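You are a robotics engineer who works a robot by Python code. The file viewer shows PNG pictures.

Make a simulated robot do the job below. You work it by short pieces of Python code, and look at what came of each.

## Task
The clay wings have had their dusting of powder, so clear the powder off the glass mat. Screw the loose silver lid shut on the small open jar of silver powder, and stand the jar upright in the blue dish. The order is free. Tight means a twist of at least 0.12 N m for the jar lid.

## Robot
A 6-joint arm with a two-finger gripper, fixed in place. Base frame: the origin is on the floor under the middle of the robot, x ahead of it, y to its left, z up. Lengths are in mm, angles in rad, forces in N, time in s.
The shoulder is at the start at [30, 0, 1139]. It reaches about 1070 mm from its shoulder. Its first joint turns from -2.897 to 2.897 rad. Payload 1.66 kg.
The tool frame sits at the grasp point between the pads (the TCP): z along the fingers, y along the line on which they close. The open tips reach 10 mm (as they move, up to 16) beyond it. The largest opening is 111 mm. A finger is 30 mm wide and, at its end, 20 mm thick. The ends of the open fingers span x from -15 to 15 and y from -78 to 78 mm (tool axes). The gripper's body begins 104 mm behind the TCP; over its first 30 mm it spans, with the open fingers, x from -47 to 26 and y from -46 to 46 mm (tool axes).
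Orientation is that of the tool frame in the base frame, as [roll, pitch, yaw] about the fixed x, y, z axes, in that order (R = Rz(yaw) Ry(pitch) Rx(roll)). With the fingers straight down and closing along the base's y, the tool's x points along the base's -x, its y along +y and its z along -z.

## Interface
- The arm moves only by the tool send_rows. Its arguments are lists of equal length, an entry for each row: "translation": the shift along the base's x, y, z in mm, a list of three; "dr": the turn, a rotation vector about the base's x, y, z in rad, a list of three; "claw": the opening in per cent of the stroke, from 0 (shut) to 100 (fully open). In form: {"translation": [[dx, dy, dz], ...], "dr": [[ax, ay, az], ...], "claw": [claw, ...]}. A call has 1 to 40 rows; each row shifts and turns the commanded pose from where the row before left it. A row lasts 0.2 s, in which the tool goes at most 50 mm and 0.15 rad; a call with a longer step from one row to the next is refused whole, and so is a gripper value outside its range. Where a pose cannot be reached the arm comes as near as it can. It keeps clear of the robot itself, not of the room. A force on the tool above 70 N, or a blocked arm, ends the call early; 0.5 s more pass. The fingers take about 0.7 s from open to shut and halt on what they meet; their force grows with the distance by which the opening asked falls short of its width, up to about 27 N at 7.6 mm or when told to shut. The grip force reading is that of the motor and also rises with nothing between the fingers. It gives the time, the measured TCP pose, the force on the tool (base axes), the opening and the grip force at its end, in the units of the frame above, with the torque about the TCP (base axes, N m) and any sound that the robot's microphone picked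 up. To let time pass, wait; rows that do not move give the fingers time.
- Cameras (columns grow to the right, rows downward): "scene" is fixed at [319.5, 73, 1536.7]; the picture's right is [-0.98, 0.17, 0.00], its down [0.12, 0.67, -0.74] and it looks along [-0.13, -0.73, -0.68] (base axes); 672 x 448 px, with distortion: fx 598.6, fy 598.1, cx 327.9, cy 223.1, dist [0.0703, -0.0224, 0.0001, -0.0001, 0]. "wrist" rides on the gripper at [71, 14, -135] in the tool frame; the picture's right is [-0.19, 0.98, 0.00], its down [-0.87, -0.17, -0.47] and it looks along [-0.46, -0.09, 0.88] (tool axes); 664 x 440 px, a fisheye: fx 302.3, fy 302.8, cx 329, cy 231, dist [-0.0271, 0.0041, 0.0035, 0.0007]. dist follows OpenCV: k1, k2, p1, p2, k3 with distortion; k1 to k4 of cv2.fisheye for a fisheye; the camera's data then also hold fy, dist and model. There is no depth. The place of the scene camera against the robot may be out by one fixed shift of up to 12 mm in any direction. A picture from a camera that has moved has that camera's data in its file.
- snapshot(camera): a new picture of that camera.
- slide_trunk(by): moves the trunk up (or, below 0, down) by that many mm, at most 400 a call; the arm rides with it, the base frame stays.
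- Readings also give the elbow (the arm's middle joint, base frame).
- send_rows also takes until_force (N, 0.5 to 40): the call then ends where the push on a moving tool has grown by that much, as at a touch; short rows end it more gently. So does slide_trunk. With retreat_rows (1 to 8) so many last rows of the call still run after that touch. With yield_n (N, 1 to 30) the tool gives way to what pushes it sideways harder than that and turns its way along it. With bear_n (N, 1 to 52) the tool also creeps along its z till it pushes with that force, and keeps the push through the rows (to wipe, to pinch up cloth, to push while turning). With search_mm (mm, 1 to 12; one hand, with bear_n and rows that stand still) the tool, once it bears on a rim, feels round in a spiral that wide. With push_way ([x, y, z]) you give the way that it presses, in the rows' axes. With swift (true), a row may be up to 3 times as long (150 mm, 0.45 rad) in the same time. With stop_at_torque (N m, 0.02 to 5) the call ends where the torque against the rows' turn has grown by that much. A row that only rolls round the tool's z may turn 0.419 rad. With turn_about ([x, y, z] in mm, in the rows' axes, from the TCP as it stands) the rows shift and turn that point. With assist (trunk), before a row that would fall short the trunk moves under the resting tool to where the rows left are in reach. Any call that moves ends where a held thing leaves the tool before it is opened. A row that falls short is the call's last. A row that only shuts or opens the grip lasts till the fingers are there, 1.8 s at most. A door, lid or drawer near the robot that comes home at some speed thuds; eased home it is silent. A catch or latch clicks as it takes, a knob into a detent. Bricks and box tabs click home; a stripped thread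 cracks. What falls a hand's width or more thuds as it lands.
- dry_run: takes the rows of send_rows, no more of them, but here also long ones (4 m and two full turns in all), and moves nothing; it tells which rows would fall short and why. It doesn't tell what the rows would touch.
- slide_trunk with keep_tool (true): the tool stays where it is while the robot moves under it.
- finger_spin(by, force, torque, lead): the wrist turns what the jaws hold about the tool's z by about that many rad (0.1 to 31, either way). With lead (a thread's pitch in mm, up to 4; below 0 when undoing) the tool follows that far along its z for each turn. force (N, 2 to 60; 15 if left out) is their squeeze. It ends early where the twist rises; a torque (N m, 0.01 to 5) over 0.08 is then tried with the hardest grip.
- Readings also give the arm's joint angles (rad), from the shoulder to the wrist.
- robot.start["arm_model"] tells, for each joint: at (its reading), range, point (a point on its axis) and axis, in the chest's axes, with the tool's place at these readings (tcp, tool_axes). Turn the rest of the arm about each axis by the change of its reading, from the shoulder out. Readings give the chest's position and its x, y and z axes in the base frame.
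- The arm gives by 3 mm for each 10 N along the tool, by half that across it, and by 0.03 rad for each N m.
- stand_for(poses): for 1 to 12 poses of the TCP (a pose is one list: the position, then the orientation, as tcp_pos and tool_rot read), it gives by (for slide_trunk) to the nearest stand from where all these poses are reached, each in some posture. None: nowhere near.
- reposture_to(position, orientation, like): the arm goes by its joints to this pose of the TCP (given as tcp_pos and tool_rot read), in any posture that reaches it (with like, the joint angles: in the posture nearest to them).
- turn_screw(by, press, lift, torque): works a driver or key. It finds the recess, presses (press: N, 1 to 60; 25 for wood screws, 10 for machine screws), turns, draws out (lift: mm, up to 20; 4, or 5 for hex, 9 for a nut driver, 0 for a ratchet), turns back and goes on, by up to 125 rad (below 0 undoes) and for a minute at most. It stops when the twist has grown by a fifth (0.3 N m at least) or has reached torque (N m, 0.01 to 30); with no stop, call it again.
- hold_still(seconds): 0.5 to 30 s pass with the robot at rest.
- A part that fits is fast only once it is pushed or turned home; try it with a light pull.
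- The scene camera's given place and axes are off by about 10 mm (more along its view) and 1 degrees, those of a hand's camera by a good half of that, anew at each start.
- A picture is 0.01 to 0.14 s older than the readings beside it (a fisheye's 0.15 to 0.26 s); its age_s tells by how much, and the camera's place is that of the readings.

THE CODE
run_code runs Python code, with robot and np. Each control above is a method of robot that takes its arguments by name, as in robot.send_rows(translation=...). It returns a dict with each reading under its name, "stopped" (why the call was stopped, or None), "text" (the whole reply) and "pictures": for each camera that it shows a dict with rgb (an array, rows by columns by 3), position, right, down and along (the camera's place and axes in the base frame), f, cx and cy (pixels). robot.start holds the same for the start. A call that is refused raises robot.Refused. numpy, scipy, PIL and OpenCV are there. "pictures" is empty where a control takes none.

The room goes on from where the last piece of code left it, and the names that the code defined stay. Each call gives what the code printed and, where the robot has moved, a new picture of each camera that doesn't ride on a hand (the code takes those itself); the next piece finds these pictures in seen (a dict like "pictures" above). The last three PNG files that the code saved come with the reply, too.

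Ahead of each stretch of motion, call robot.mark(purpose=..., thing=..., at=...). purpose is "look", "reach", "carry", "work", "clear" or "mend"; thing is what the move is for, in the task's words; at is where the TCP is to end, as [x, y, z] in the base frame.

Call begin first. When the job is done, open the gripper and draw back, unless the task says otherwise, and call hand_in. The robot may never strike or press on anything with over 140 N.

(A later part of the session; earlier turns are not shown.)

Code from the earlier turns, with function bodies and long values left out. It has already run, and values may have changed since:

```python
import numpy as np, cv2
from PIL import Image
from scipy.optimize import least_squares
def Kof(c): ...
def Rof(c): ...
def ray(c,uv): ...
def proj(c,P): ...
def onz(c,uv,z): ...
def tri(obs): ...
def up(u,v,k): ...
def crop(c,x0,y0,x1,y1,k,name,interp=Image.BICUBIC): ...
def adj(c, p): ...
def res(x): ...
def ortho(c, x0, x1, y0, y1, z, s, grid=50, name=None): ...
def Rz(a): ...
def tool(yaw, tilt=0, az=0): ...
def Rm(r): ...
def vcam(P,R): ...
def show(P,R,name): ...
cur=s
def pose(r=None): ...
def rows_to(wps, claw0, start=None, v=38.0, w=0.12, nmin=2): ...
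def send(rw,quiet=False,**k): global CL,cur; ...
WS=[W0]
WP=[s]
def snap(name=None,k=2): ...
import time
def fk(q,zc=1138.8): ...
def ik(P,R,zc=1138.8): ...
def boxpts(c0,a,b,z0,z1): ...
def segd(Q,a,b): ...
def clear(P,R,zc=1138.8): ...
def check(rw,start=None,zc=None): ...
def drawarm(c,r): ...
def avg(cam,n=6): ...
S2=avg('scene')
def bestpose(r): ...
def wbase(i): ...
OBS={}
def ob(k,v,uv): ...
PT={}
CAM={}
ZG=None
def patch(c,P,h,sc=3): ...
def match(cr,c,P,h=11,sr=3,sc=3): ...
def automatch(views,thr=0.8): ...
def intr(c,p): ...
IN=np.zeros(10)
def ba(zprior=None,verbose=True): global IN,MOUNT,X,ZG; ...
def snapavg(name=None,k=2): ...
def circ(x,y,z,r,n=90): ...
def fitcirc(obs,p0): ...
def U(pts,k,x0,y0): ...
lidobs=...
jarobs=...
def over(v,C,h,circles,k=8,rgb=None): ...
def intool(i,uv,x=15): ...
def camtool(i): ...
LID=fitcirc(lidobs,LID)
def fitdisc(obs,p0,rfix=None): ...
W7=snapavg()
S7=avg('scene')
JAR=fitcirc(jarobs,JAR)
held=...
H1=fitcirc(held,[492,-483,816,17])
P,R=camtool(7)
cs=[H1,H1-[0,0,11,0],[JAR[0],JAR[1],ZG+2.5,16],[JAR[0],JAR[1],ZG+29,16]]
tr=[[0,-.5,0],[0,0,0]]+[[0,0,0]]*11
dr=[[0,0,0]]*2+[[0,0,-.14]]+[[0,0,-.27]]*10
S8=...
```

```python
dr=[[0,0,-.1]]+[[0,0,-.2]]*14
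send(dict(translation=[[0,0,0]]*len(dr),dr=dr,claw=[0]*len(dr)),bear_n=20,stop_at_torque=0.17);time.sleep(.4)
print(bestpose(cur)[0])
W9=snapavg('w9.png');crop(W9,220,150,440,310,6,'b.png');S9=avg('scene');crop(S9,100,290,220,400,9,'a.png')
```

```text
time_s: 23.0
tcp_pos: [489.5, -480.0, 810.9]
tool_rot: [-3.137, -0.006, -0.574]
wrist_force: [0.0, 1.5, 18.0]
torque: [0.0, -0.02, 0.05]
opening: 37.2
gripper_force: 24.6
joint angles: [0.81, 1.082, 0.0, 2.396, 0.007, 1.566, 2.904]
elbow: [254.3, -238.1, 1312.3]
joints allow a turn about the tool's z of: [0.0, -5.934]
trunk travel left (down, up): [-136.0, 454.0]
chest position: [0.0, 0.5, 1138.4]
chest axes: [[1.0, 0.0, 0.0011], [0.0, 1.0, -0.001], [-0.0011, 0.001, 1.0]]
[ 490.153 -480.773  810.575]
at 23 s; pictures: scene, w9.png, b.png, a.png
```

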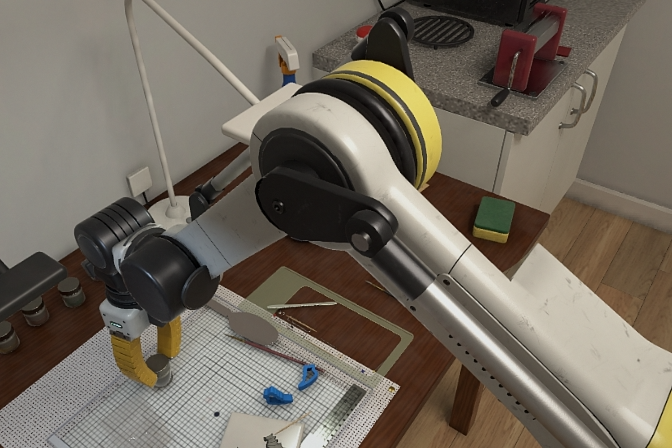

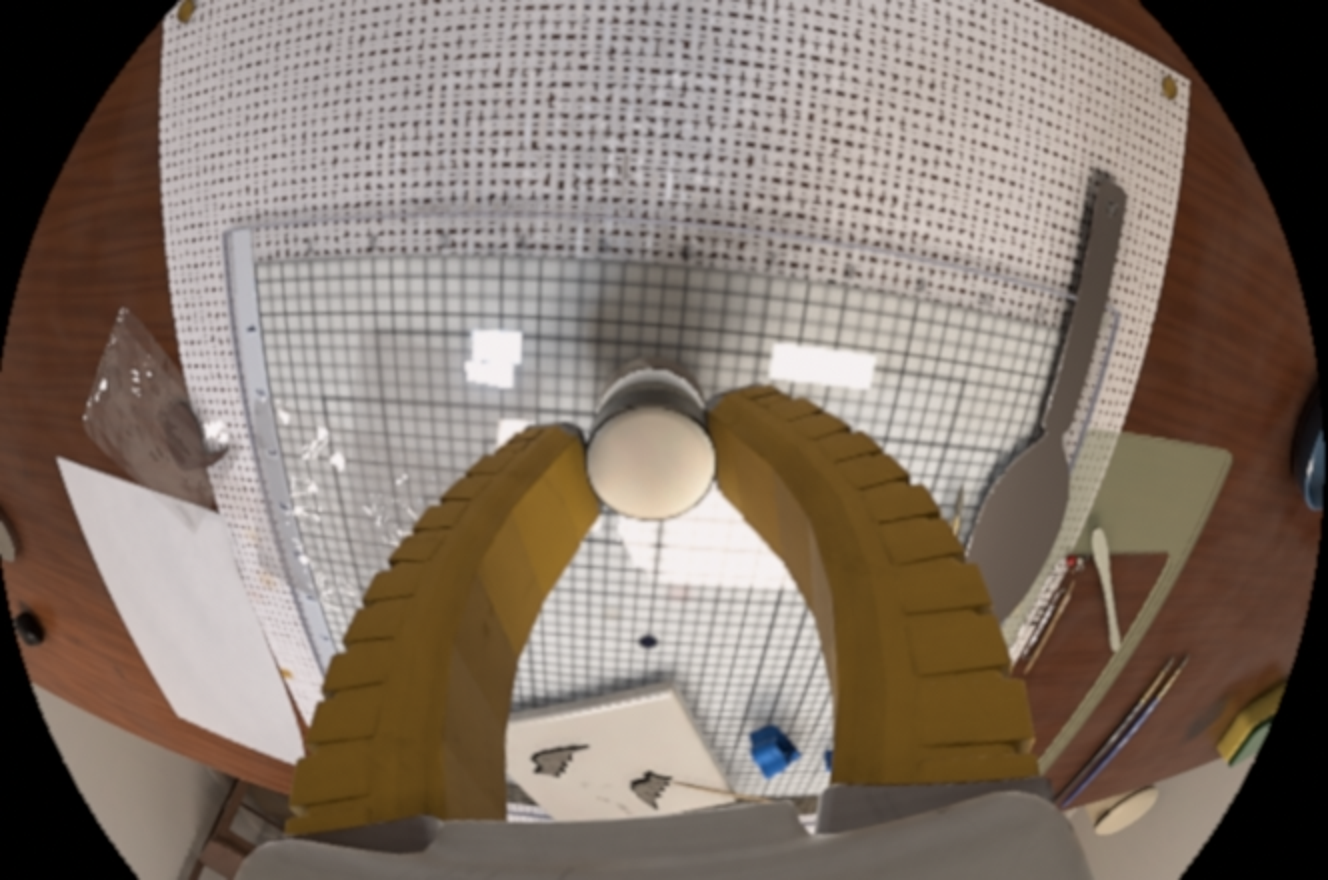

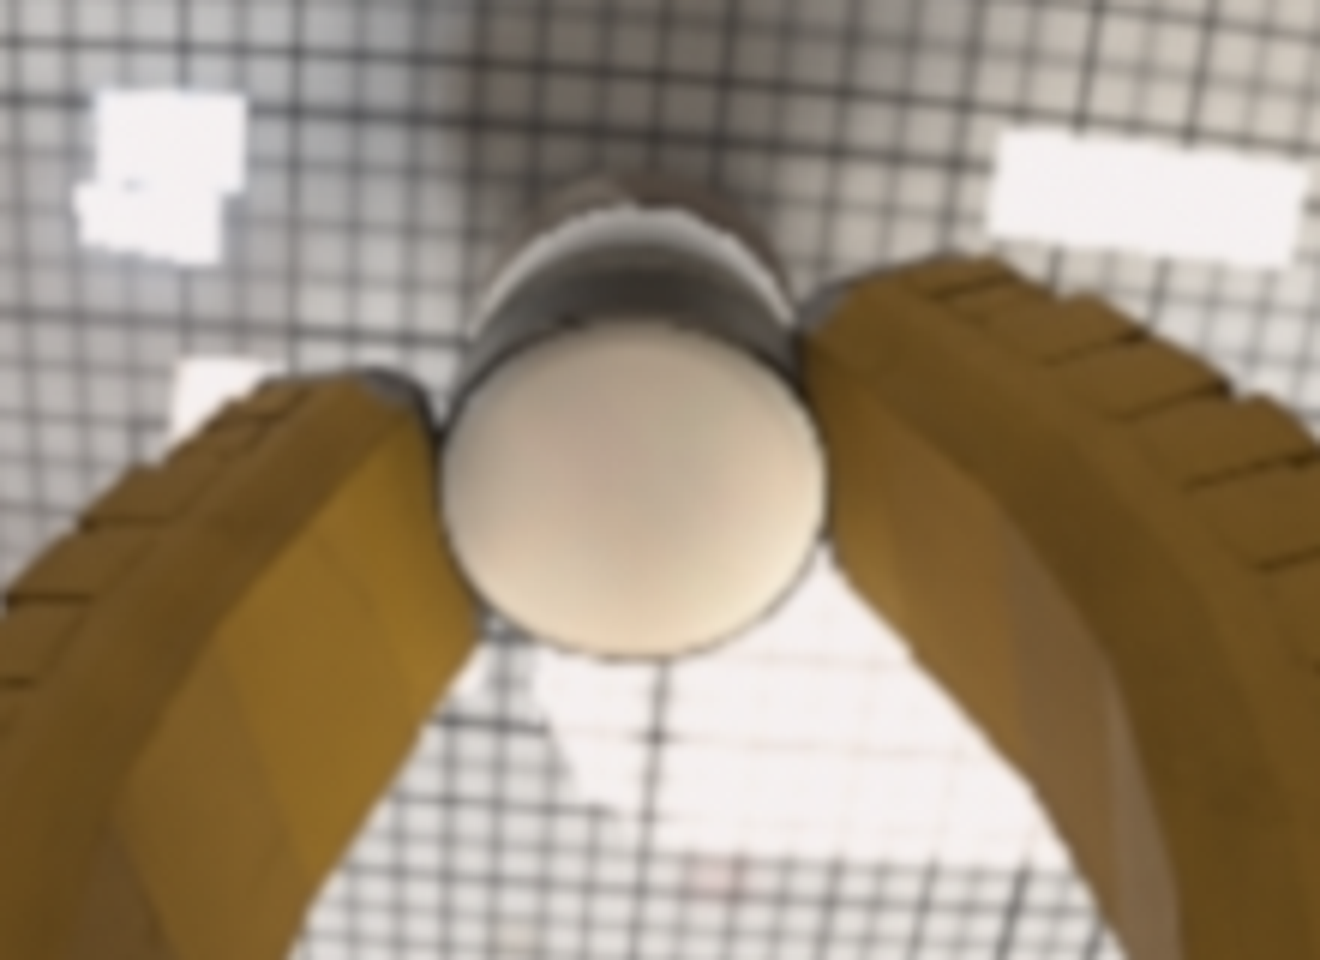

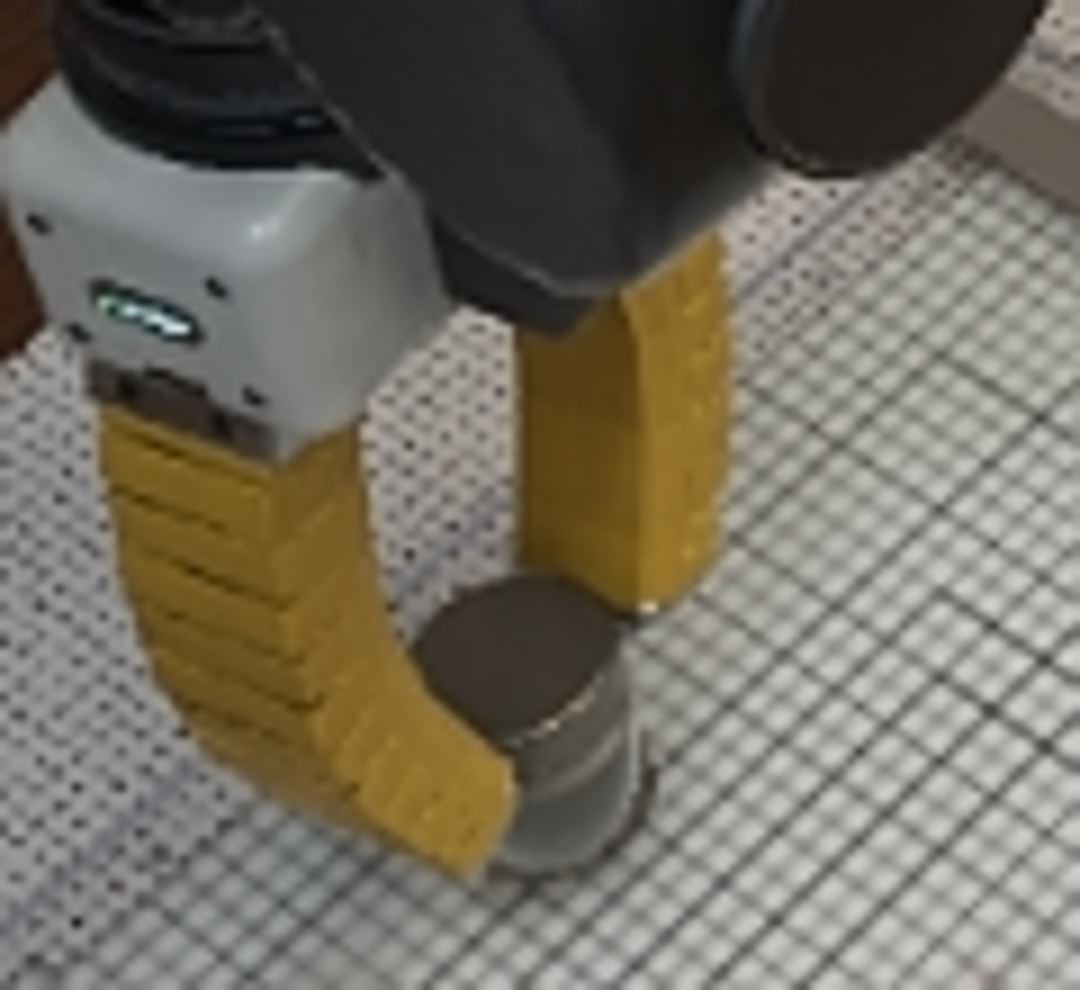

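```python
ob('spot',8,up(586,70,2));ob('red',8,up(167,340,2));ob('pin3',8,up(1041,627,2));ob('spot',9,up(648,641,2));ob('pin2',9,up(1169,87,2));ob('pin3',9,up(186,11,2));ob('red',9,up(1073,563,2))
automatch([8,9],0.72);ba(verbose=False);JAR=fitcirc(jarobs,JAR)
H7=fitcirc(held,[492,-483,816,17])
h8=[(8,U([(447,450),(462,535),(520,600),(590,629),(660,631),(740,606),(800,545),(820,470),(800,380),(745,325),(680,300),(620,296),(540,320),(475,378)],6,220,150)),
('S',U([(412,650),(435,605),(480,575),(535,566),(590,585),(620,630),(602,682),(552,722),(495,736)],9,100,290))]
h9=[(9,U([(441,485),(460,565),(520,630),(580,655),(650,660),(730,636),(800,570),(826,480),(805,405),(745,348),(680,324),(620,320),(540,340),(470,400)],6,220,150)),
('S',U([(412,660),(435,615),(480,584),(535,575),(590,593),(621,640),(604,690),(552,730),(512,744)],9,100,290))]
H8=fitcirc(h8,H7);H9=fitcirc(h9,H7)
for i,H in ((7,H7),(8,H8),(9,H9)):
    P,R=camtool(i);print(P,R.T@(H[:3]-P))
Image.fromarray(np.hstack([ortho(CAM[v],420,660,-510,-270,ZG+2,2.8) for v in (8,9)])).save('c.png')
Image.fromarray(np.hstack([ortho(CAM[v],420,660,-510,-270,ZG+2,2.8) for v in ('S',2)])).save('b.png')
Image.fromarray(np.hstack([ortho(CAM[v],420,660,-510,-270,ZG+2,2.8) for v in (1,3)])).save('a.png')
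```

```text
S [  0.653  -0.601 -16.25    0.022  -0.015  -0.009] mount [ 0.609  1.001 -3.487 -0.005  0.002  0.001] +- [0.351 0.628 1.317] zg 770.1818108337079 +- 1.1530228000113387 cost 468.99824259596335 538
intr [-0.007  1.398  2.266  0.004 -0.001 -0.    -0.899  1.378 -0.005  0.   ] [0.006 2.008 2.238 0.008 0.002 0.003 0.919 0.843 0.002 0.001]
[[ 0.158 -0.016  0.037 -0.     0.    -0.001]
 [-0.177 -0.341  0.083  0.001 -0.001  0.001]
 [ 0.085  0.468 -0.336 -0.     0.    -0.001]
 [ 0.146 -0.096  0.484 -0.    -0.002  0.005]
 [ 0.101 -1.169 -0.4    0.002  0.     0.   ]
 [-0.376  0.415  0.052 -0.     0.    -0.001]
 [ 0.61   0.648  0.063 -0.001  0.001  0.001]
 [-0.195 -0.285  0.233  0.    -0.     0.   ]
 [ 0.016  0.027  0.383 -0.     0.001 -0.002]
 [-0.364  0.355 -0.622 -0.001  0.    -0.003]]
S 49 rms 0.71 max 4.42
0 7 rms 0.24 max 0.38
1 11 rms 3.06 max 9.99
2 39 rms 0.41 max 1.96
3 24 rms 1.5 max 6.98
4 19 rms 0.2 max 0.54
5 15 rms 0.18 max 0.48
6 13 rms 1.55 max 5.54
7 13 rms 0.1 max 0.18
8 9 rms 9.18 max 22.6
9 10 rms 7.17 max 16.31
[ 492.14  -482.056  810.287   14.506] rms px 0.36
[ 492.573 -480.992  817.883   16.586] rms px 0.36
[ 490.942 -482.005  814.      16.78 ] rms px 0.33
[ 491.095 -480.092  814.154   16.573] rms px 0.32
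[ 491.684 -480.579  819.357] [ 0.746 -0.624  1.48 ]
[ 491.411 -481.393  816.987] [-0.132 -0.745  2.991]
[ 490.291 -480.448  811.348] [ 0.501 -0.752 -2.798]
at 23 s; pictures: c.png, b.png, a.png
```

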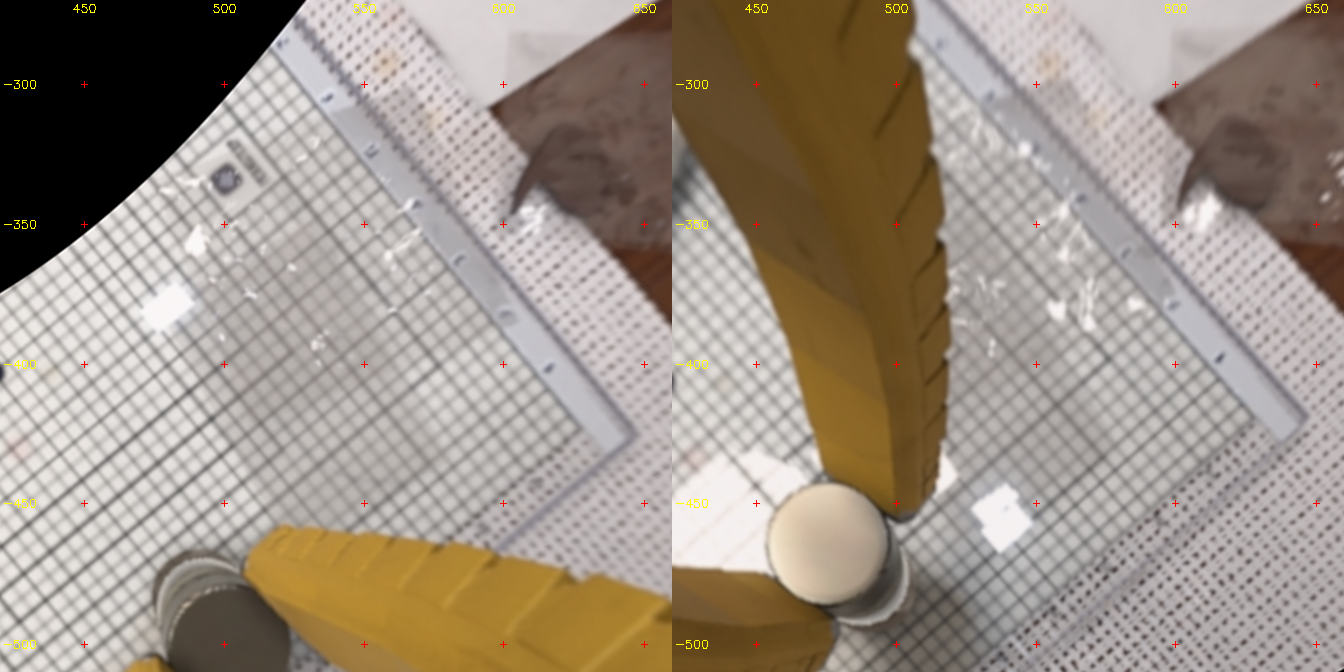

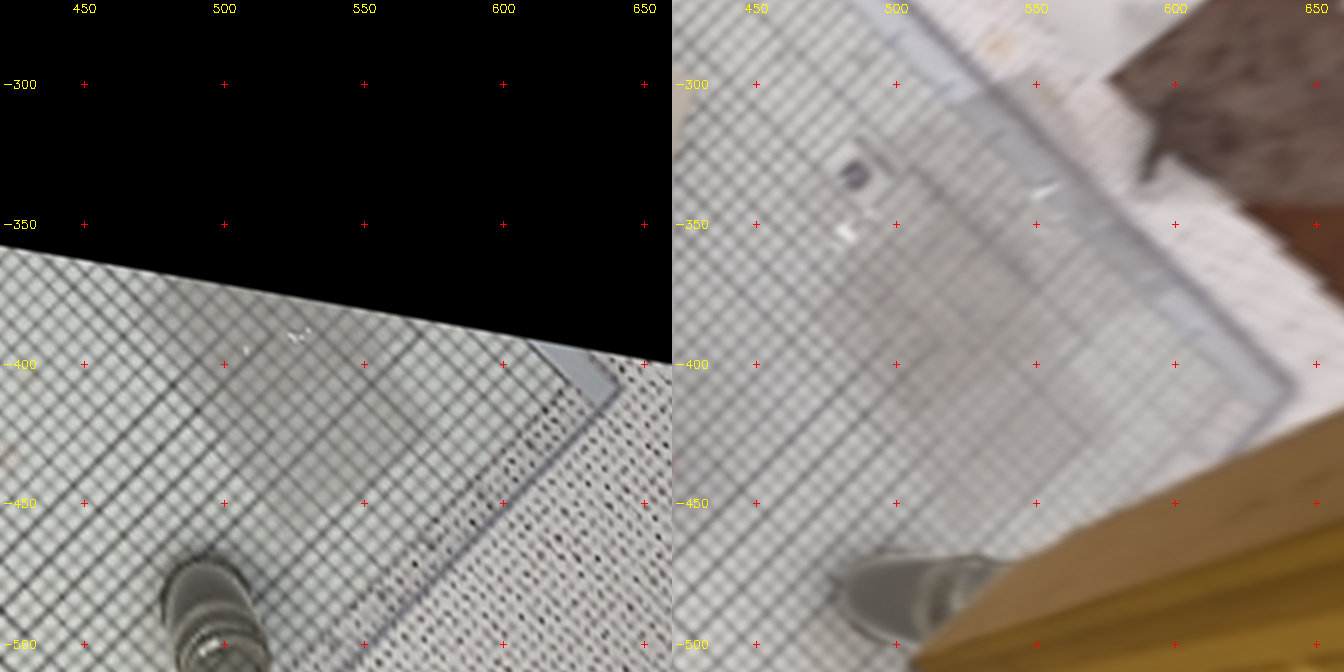

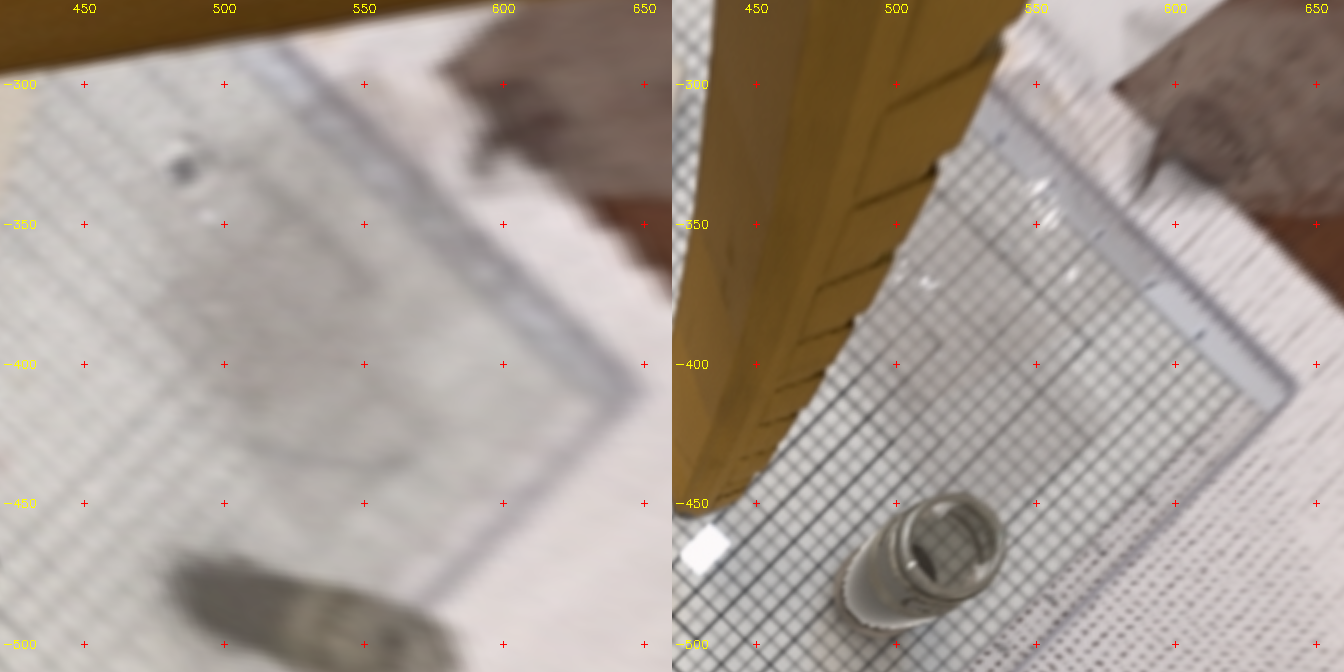

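```python
for k in list(OBS):
    if k[:2]=='g_':
        for v in (8,9): OBS[k].pop(v,None)
print([c['age_s'] for c in WS])
LAG={}
def wbase(i):
    P,R=bestpose(WP[i]);dz,dy=LAG.get(i,(0,0))
    d=vcam(P+[0,0,dz],Rz(dy)@R);d['rgb']=WS[i]['rgb'];return d
LAG[8]=(0,0.085);LAG[9]=(0,0.065);LAG[3]=(0.3,-0.006)
def fitlag(i):
    ks=[k for k in OBS if i in OBS[k] and k in PT]
    def f(p):
        LAG[i]=(LAG.get(i,(0,0))[0],p[0]);c=intr(adj(wbase(i),MOUNT),IN[5:]);return (proj(c,np.array([PT[k] for k in ks]))-np.array([OBS[k][i] for k in ks])).ravel()
    s_=least_squares(f,[0.]);f(s_.x);print(i,s_.x,np.abs(s_.fun).max())
ba(verbose=False)
for i in (2,3,8,9): fitlag(i)
ba(verbose=False);automatch([8,9],0.72)
for i in (2,3,8,9): fitlag(i)
ba(verbose=False)
JAR=fitcirc(jarobs,JAR);LID=fitcirc(lidobs,LID)
H7=fitcirc(held,H7);H8=fitcirc(h8,H7);H9=fitcirc(h9,H7)
for i,H in ((7,H7),(8,H8),(9,H9)):
    P,R=camtool(i);print(P,R.T@(H[:3]-P))
Image.fromarray(np.hstack([cv2.resize(S_['rgb'][345:395,138:182],None,fx=8,fy=8,interpolation=cv2.INTER_CUBIC) for S_ in (S2,S7,S8,S9)])).save('a.png')
```

```text
[0.244, 0.217, 0.218, 0.227, 0.238, 0.228, 0.219, 0.241, 0.234, 0.229]
S [  1.773  -0.067 -16.135   0.023  -0.016  -0.008] mount [ 0.753  1.234 -2.846  0.001  0.001  0.001] +- [0.362 0.646 1.331] zg 769.495143092236 +- 1.1690271629931703 cost 91.91035346070481 514
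intr [-0.007  1.234  2.151  0.001 -0.001 -0.001 -0.956  0.322 -0.004 -0.001] [0.006 2.    2.231 0.008 0.002 0.003 0.906 0.832 0.002 0.001]
[[ 0.195  0.025  0.001 -0.     0.    -0.   ]
 [-0.116 -0.262  0.197  0.002 -0.001  0.001]
 [ 0.217  0.412 -0.5   -0.001  0.    -0.001]
 [ 0.038 -0.116  0.671  0.    -0.001  0.002]
 [ 0.174 -1.274 -0.53   0.002  0.     0.001]
 [-0.275  0.315 -0.03  -0.     0.    -0.   ]
 [ 0.511  0.65  -0.276 -0.001  0.001  0.001]
 [-0.293 -0.366  0.008  0.    -0.    -0.   ]
 [ 0.036  0.262  0.113 -0.     0.001 -0.001]
 [-0.484  0.363  0.328 -0.001 -0.001 -0.001]]
S 49 rms 0.21 max 0.59
0 7 rms 0.28 max 0.56
1 11 rms 0.87 max 2.38
2 39 rms 0.22 max 0.67
3 24 rms 0.29 max 0.76
4 19 rms 0.15 max 0.46
5 15 rms 0.11 max 0.29
6 13 rms 0.16 max 0.29
7 13 rms 0.11 max 0.26
8 3 rms 1.99 max 3.08
9 4 rms 0.49 max 0.76
2 [0.003] 1.0452615703858328
3 [-0.009] 0.97658962689178
8 [0.094] 1.6503535001100431
9 [0.066] 1.0478343398205539
S [  2.228   0.64  -16.068   0.023  -0.016  -0.007] mount [ 1.277  1.192 -1.8    0.004 -0.002  0.002] +- [0.353 0.641 1.329] zg 768.5867131906112 +- 1.1663192913602856 cost 74.067307642445 514
intr [-0.007  1.003  2.181 -0.    -0.001 -0.004 -1.524  0.23  -0.002 -0.002] [0.006 1.989 2.229 0.008 0.002 0.003 0.904 0.817 0.002 0.001]
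[[ 0.212  0.041  0.037 -0.     0.    -0.   ]
 [-0.177 -0.211  0.185  0.001 -0.001  0.001]
 [ 0.276  0.296 -0.521 -0.001 -0.     0.   ]
 [-0.038 -0.092  0.814  0.    -0.001  0.   ]
 [ 0.212 -1.323 -0.496  0.002  0.     0.001]
 [-0.233  0.28   0.014 -0.     0.    -0.   ]
 [ 0.485  0.639 -0.274 -0.001  0.001  0.   ]
 [-0.318 -0.396 -0.013  0.    -0.    -0.   ]
 [ 0.075  0.37  -0.07  -0.001  0.001 -0.001]
 [-0.485  0.403  0.312 -0.001 -0.001 -0.001]]
S 49 rms 0.2 max 0.64
0 7 rms 0.24 max 0.46
1 11 rms 0.7 max 1.75
2 39 rms 0.22 max 0.56
3 24 rms 0.2 max 0.55
4 19 rms 0.14 max 0.39
5 15 rms 0.1 max 0.28
6 13 rms 0.17 max 0.4
7 13 rms 0.11 max 0.25
8 3 rms 0.63 max 1.03
9 4 rms 0.44 max 0.75
2 [0.004] 0.9092438058936523
3 [-0.009] 1.0590636365249395
8 [0.098] 1.8482945755926607
9 [0.065] 1.8061219909718886
S [  3.68    1.047 -17.286   0.022  -0.017  -0.006] mount [ 1.758  0.927 -1.681  0.004  0.003  0.003] +- [0.296 0.597 1.291] zg 768.2204490476007 +- 1.133626754374075 cost 88.55160254505316 587
intr [-0.005  0.919  2.486  0.002 -0.001 -0.005 -0.036  0.03   0.001 -0.002] [0.006 1.96  2.222 0.007 0.002 0.003 0.69  0.632 0.002 0.001]
[[ 0.217  0.064  0.076 -0.     0.    -0.001]
 [-0.22  -0.251  0.159  0.002 -0.001  0.001]
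 [ 0.208  0.281 -0.573 -0.    -0.001  0.001]
 [-0.035 -0.134  1.005  0.    -0.001  0.   ]
 [ 0.231 -1.367 -0.358  0.002  0.     0.001]
 [-0.215  0.258  0.135 -0.     0.     0.   ]
 [ 0.475  0.673 -0.273 -0.001  0.001  0.001]
 [-0.359 -0.392  0.022  0.    -0.    -0.   ]
 [ 0.123  0.175  0.232 -0.     0.001 -0.003]
 [-0.414  0.7   -0.435 -0.001 -0.001 -0.001]]
S 50 rms 0.2 max 0.56
0 7 rms 0.26 max 0.45
1 11 rms 0.65 max 1.38
2 39 rms 0.23 max 0.57
3 24 rms 0.2 max 0.54
4 19 rms 0.13 max 0.26
5 15 rms 0.12 max 0.26
6 13 rms 0.2 max 0.45
7 13 rms 0.12 max 0.29
8 28 rms 0.19 max 0.63
9 14 rms 0.37 max 1.26
[ 491.314 -482.451  808.538   14.51 ] rms px 0.39
[ 381.58  -466.301  781.836   16.876] rms px 0.29
[ 491.912 -481.382  816.234   16.644] rms px 0.37
[ 491.146 -480.733  814.251   16.645] rms px 0.39
[ 490.354 -480.346  812.658   16.602] rms px 0.33
[ 491.861 -480.731  819.497] [0.585 0.236 3.268]
[ 491.549 -481.369  817.201] [0.728 0.162 2.952]
[ 490.035 -480.011  811.374] [ 0.456  0.1   -1.282]
at 23 s; pictures: a.png
```

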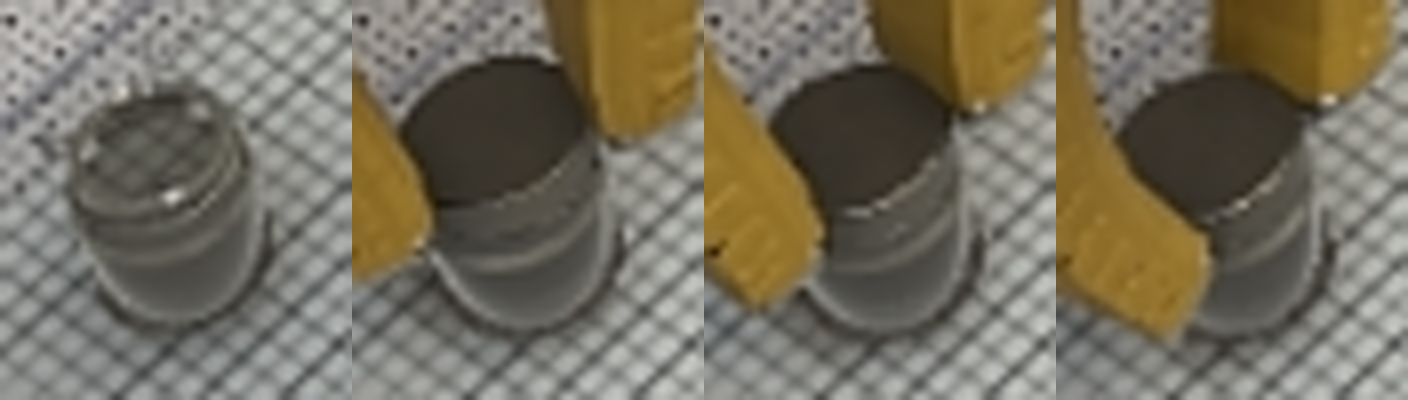

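```python
tr=[[0,0,5],[0,0,4.5],[0,0,0]]+[[0,0,0]]*12
dr=[[0,0,0]]*3+[[0,0,.25]]+[[0,0,.41]]*10+[[0,0,.25]]
send(dict(translation=tr,dr=dr,claw=[0,0]+[41]*13))
print(bestpose(cur)[0])
W10=snapavg('w10.png');crop(W10,220,150,440,310,6,'b.png');S10=avg('scene');crop(S10,100,290,220,400,9,'a.png')
```

```text
time_s: 26.8
tcp_pos: [492.3, -480.2, 814.2]
tool_rot: [-3.138, -0.007, -2.26]
wrist_force: [0.0, 0.0, 0.1]
torque: [0.01, -0.01, 0.05]
opening: 46.1
gripper_force: 1.7
joint angles: [0.803, 1.077, 0.0, 2.391, -0.005, 1.567, -1.686]
elbow: [258.8, -235.9, 1317.1]
joints allow a turn about the tool's z of: [4.538, -1.222]
trunk travel left (down, up): [-136.0, 454.0]
chest position: [0.7, 0.9, 1138.7]
chest axes: [[1.0, 0.0, 0.0], [0.0, 1.0, 0.0001], [0.0, -0.0001, 1.0]]
[ 492.048 -480.219  813.768]
at 27 s; pictures: scene, w10.png, b.png, a.png
```

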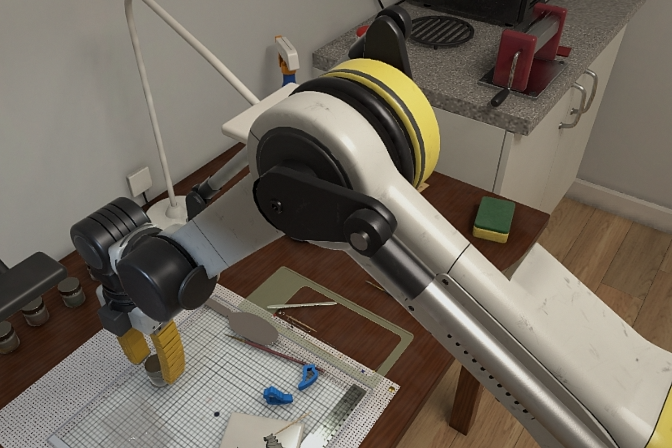

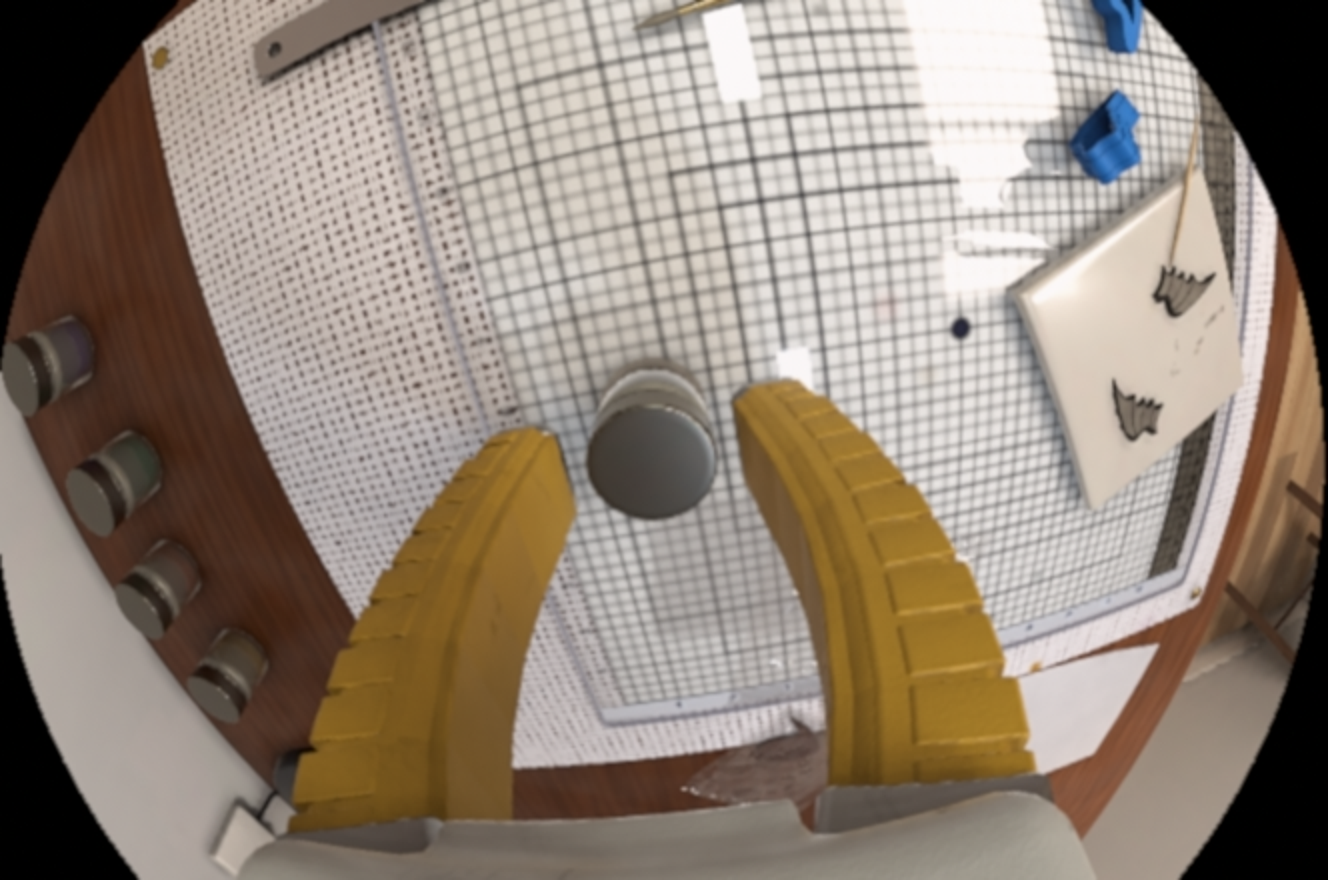

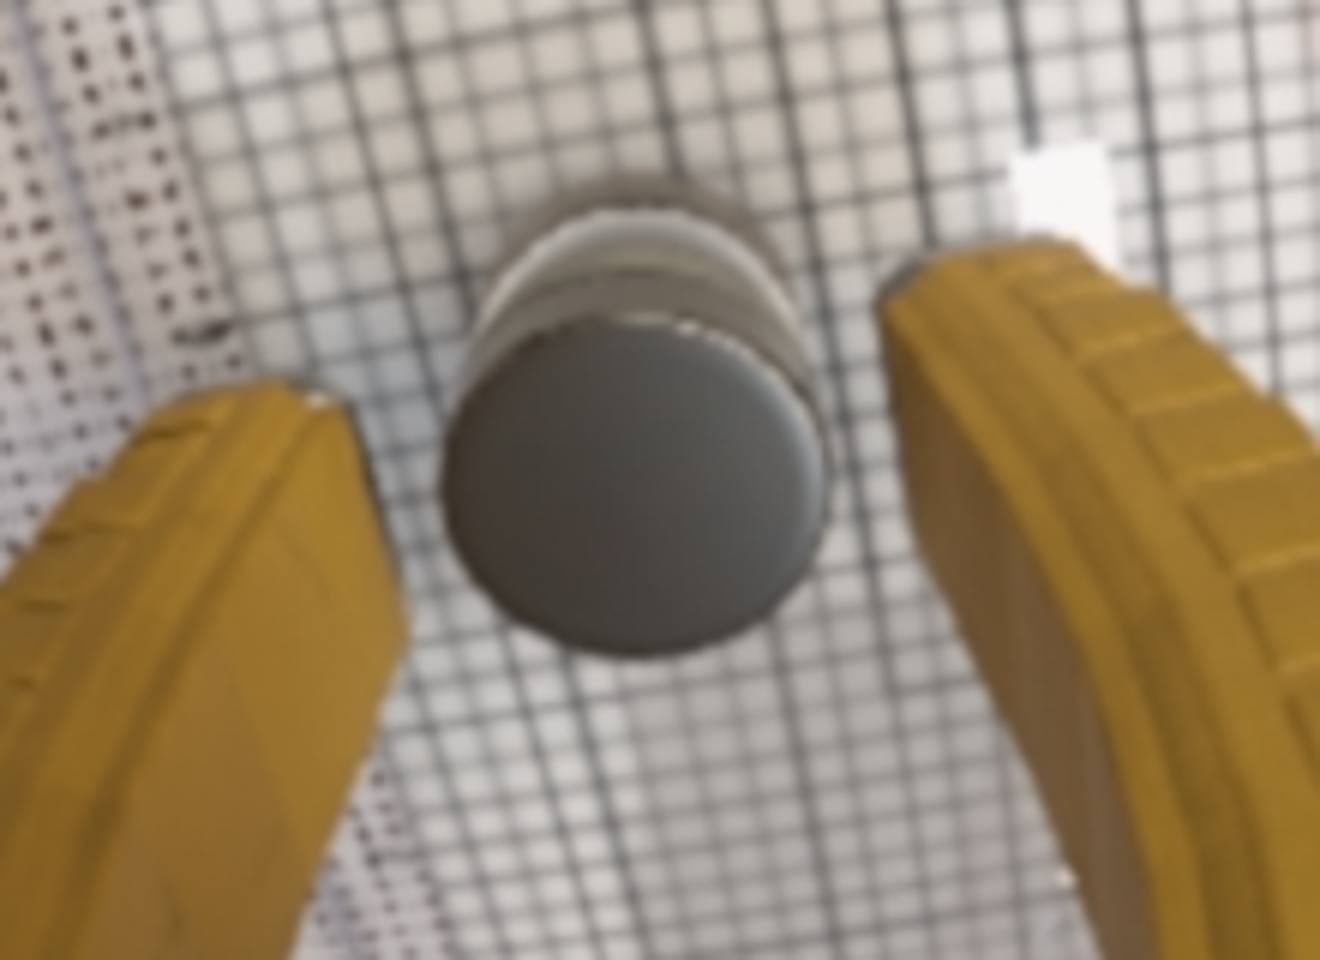

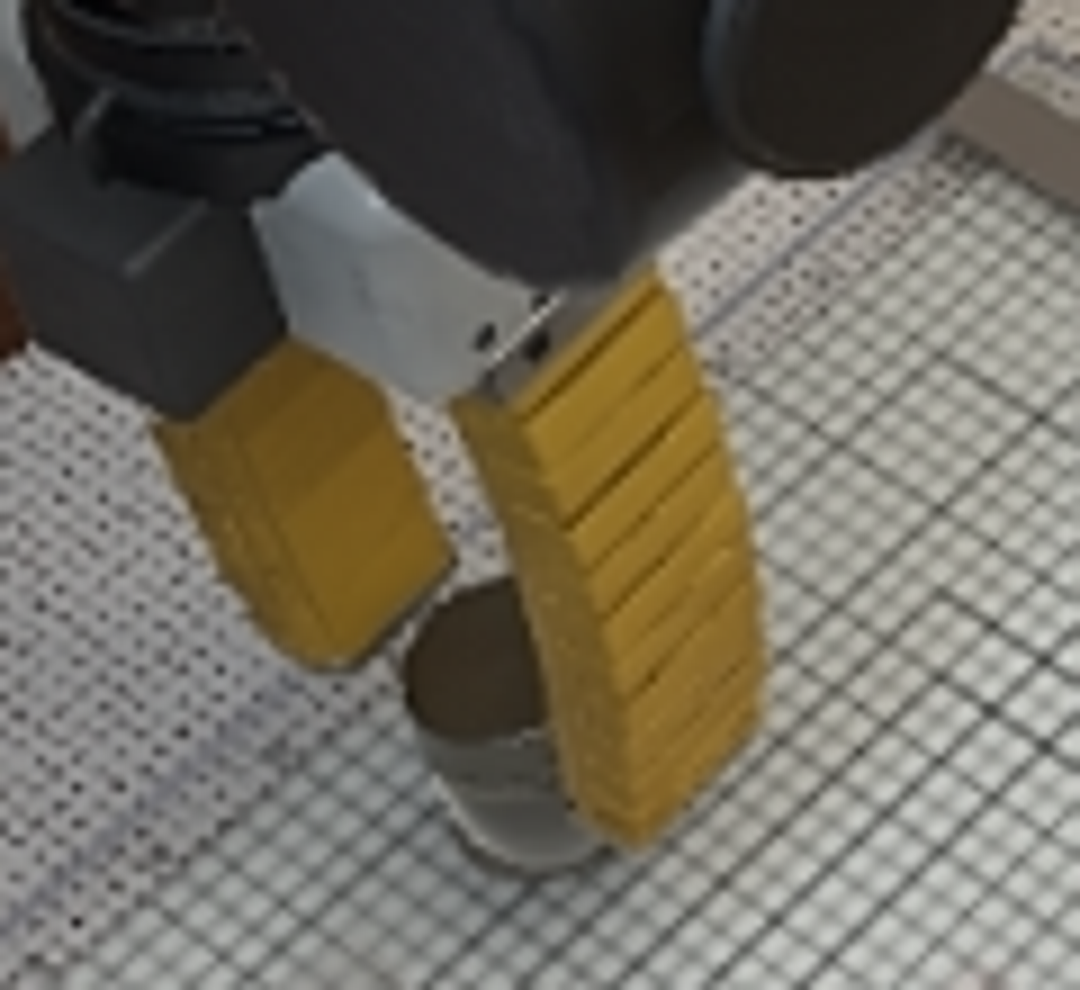

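```python
send(dict(translation=[[0,.5,.5],[0,0,0]],dr=[[0,0,0]]*2,claw=[30,0]))
dr=[[0,0,0]]*2+[[0,0,-.14]]*17
send(dict(translation=[[0,0,0]]*len(dr),dr=dr,claw=[0]*len(dr)),bear_n=22,stop_at_torque=0.18)
print(bestpose(cur)[0])
W11=snapavg('w11.png');crop(W11,220,150,440,310,6,'b.png');S11=avg('scene');crop(S11,100,290,220,400,9,'a.png')
```

```text
time_s: 28.2
tcp_pos: [491.6, -479.8, 815.1]
tool_rot: [-3.139, -0.005, -2.26]
wrist_force: [-0.2, -0.7, 2.6]
torque: [-0.02, 0.01, -0.03]
opening: 27.9
gripper_force: 30.2
joint angles: [0.803, 1.073, 0.0, 2.389, -0.005, 1.567, -1.684]
elbow: [257.6, -237.6, 1316.6]
joints allow a turn about the tool's z of: [4.538, -1.222]
trunk travel left (down, up): [-136.0, 454.0]
chest position: [0.6, 1.0, 1138.7]
chest axes: [[1.0, 0.0, 0.0001], [0.0, 1.0, -0.0001], [-0.0001, 0.0001, 1.0]]
time_s: 33.7
tcp_pos: [490.2, -479.0, 806.4]
tool_rot: [-3.137, -0.009, 1.65]
wrist_force: [-1.3, -0.4, 20.6]
torque: [0.09, -0.02, 0.14]
opening: 40.9
gripper_force: 22.7
joint angles: [0.806, 1.101, 0.0, 2.395, 0.0, 1.583, 0.686]
elbow: [261.9, -240.2, 1309.9]
joints allow a turn about the tool's z of: [2.269, -3.665]
trunk travel left (down, up): [-136.0, 454.0]
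chest position: [-1.6, 0.2, 1138.7]
chest axes: [[1.0, -0.0001, 0.001], [0.0001, 1.0, -0.001], [-0.001, 0.001, 1.0]]
[ 490.531 -479.683  805.314]
at 34 s; pictures: scene, w11.png, b.png, a.png
```

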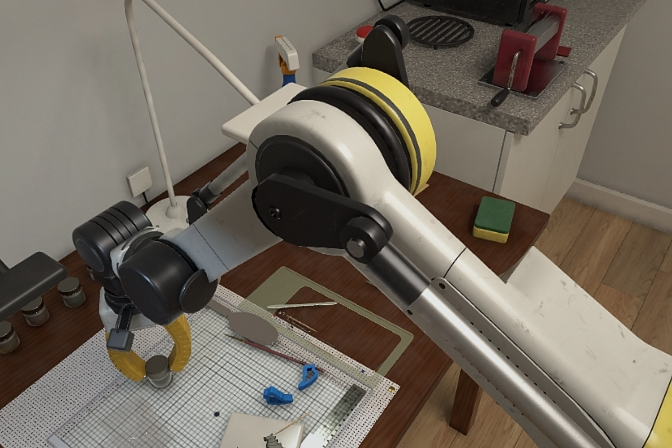

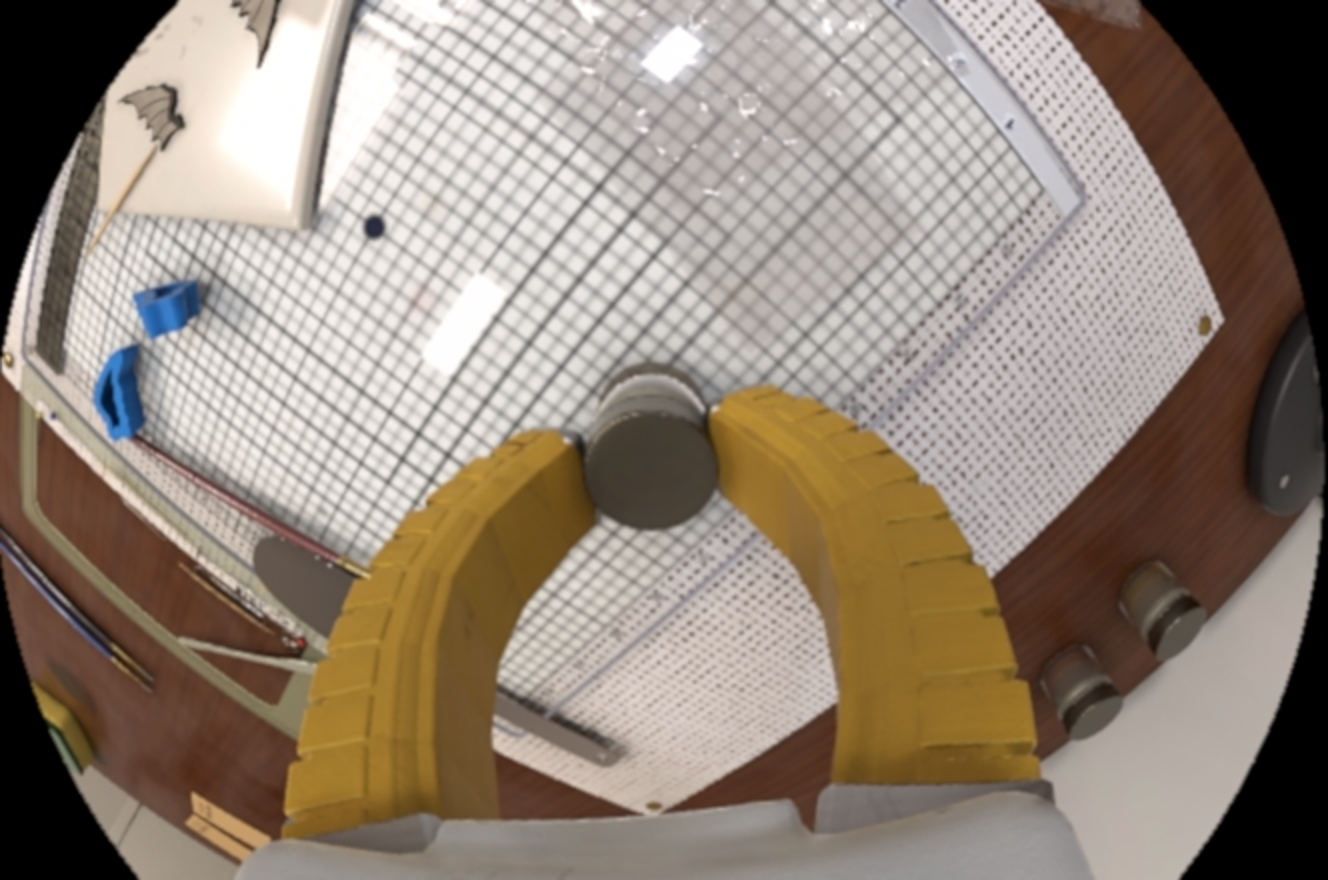

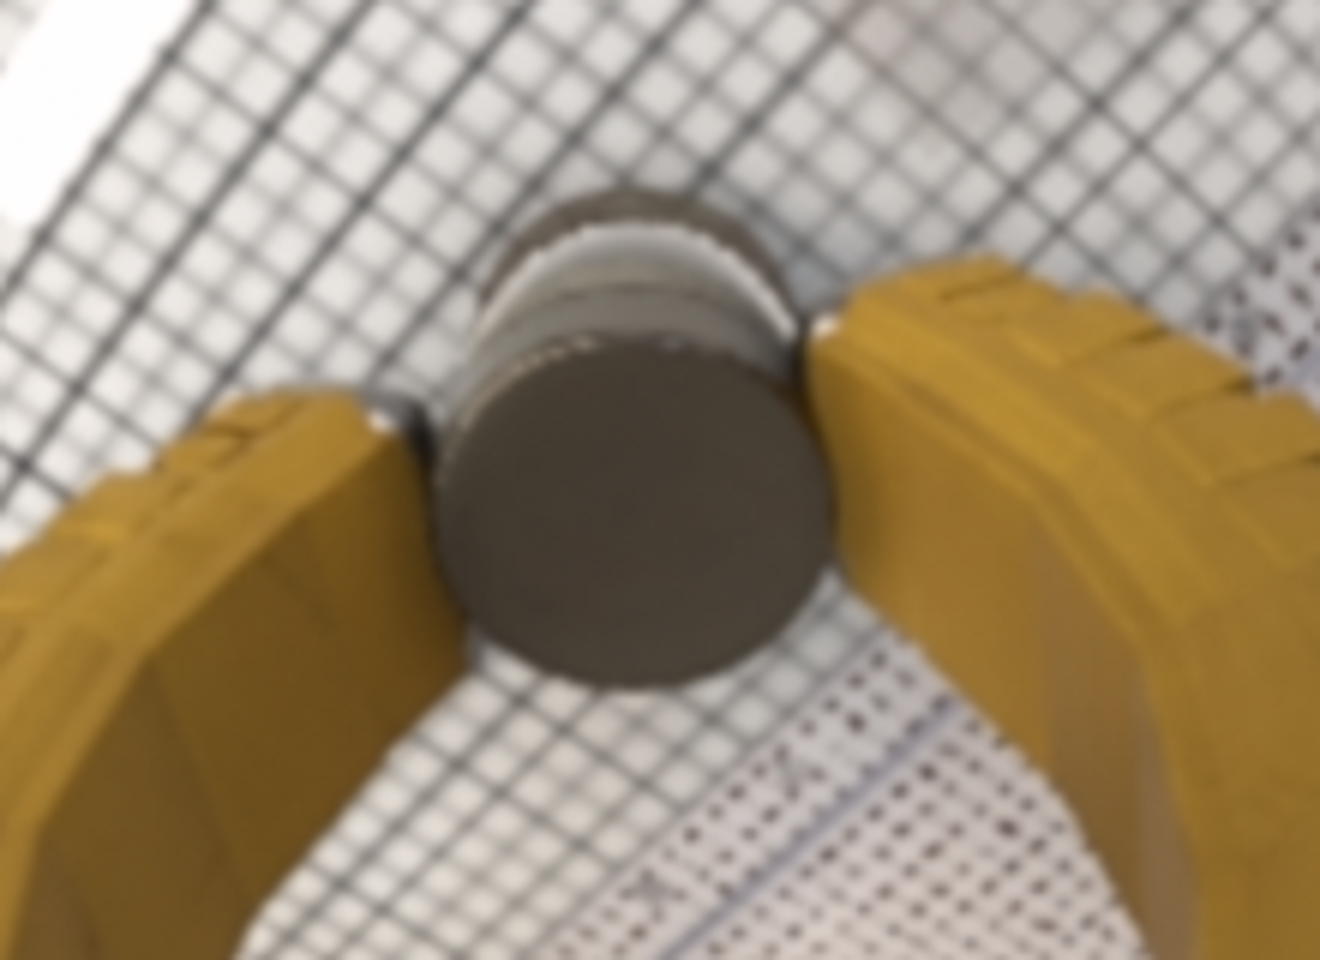

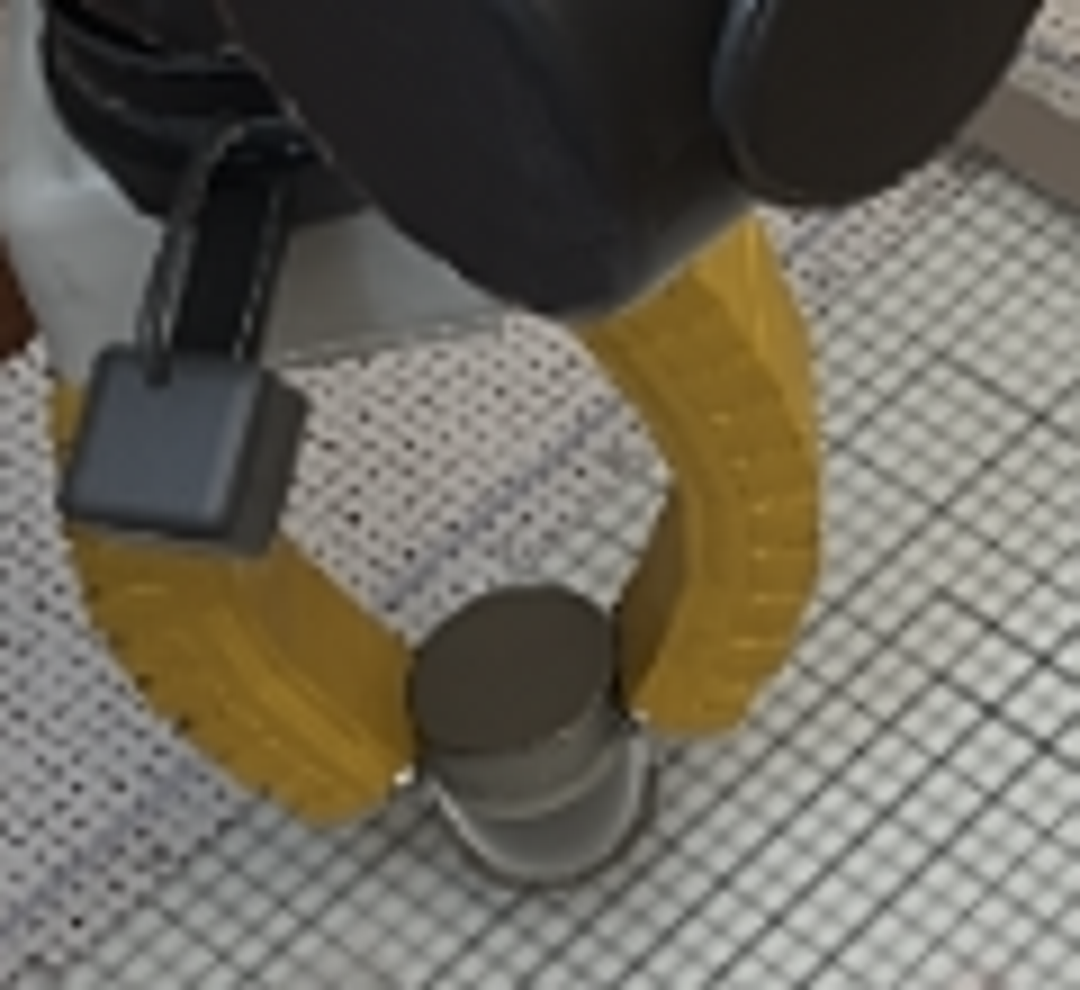

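```python
dr=[[0,0,0]]*2+[[0,0,-.07]]*7+[[0,0,0]]*2
send(dict(translation=[[0,0,0]]*len(dr),dr=dr,claw=[0]*len(dr)),bear_n=27,stop_at_torque=0.12)
print(bestpose(cur)[0])
W12=snapavg('w12.png');crop(W12,220,150,440,310,6,'b.png');S12=avg('scene');crop(S12,100,290,220,400,9,'a.png')
```

```text
time_s: 36.2
tcp_pos: [490.8, -479.7, 798.4]
tool_rot: [-3.14, -0.008, 1.156]
wrist_force: [-0.4, 0.8, 25.2]
mean force: [-2.17, 1.41, 24.07]
torque: [0.07, -0.06, 0.12]
opening: 46.4
gripper_force: 18.0
joint angles: [0.808, 1.112, 0.0, 2.405, 0.007, 1.58, 1.178]
elbow: [263.1, -241.2, 1303.9]
joints allow a turn about the tool's z of: [1.745, -4.189]
trunk travel left (down, up): [-136.0, 454.0]
chest position: [-1.7, 0.4, 1138.7]
chest axes: [[1.0, 0.0, 0.0012], [0.0, 1.0, -0.0012], [-0.0012, 0.0012, 1.0]]
[ 490.972 -479.81   798.503]
at 36 s; pictures: scene, w12.png, b.png, a.png
```

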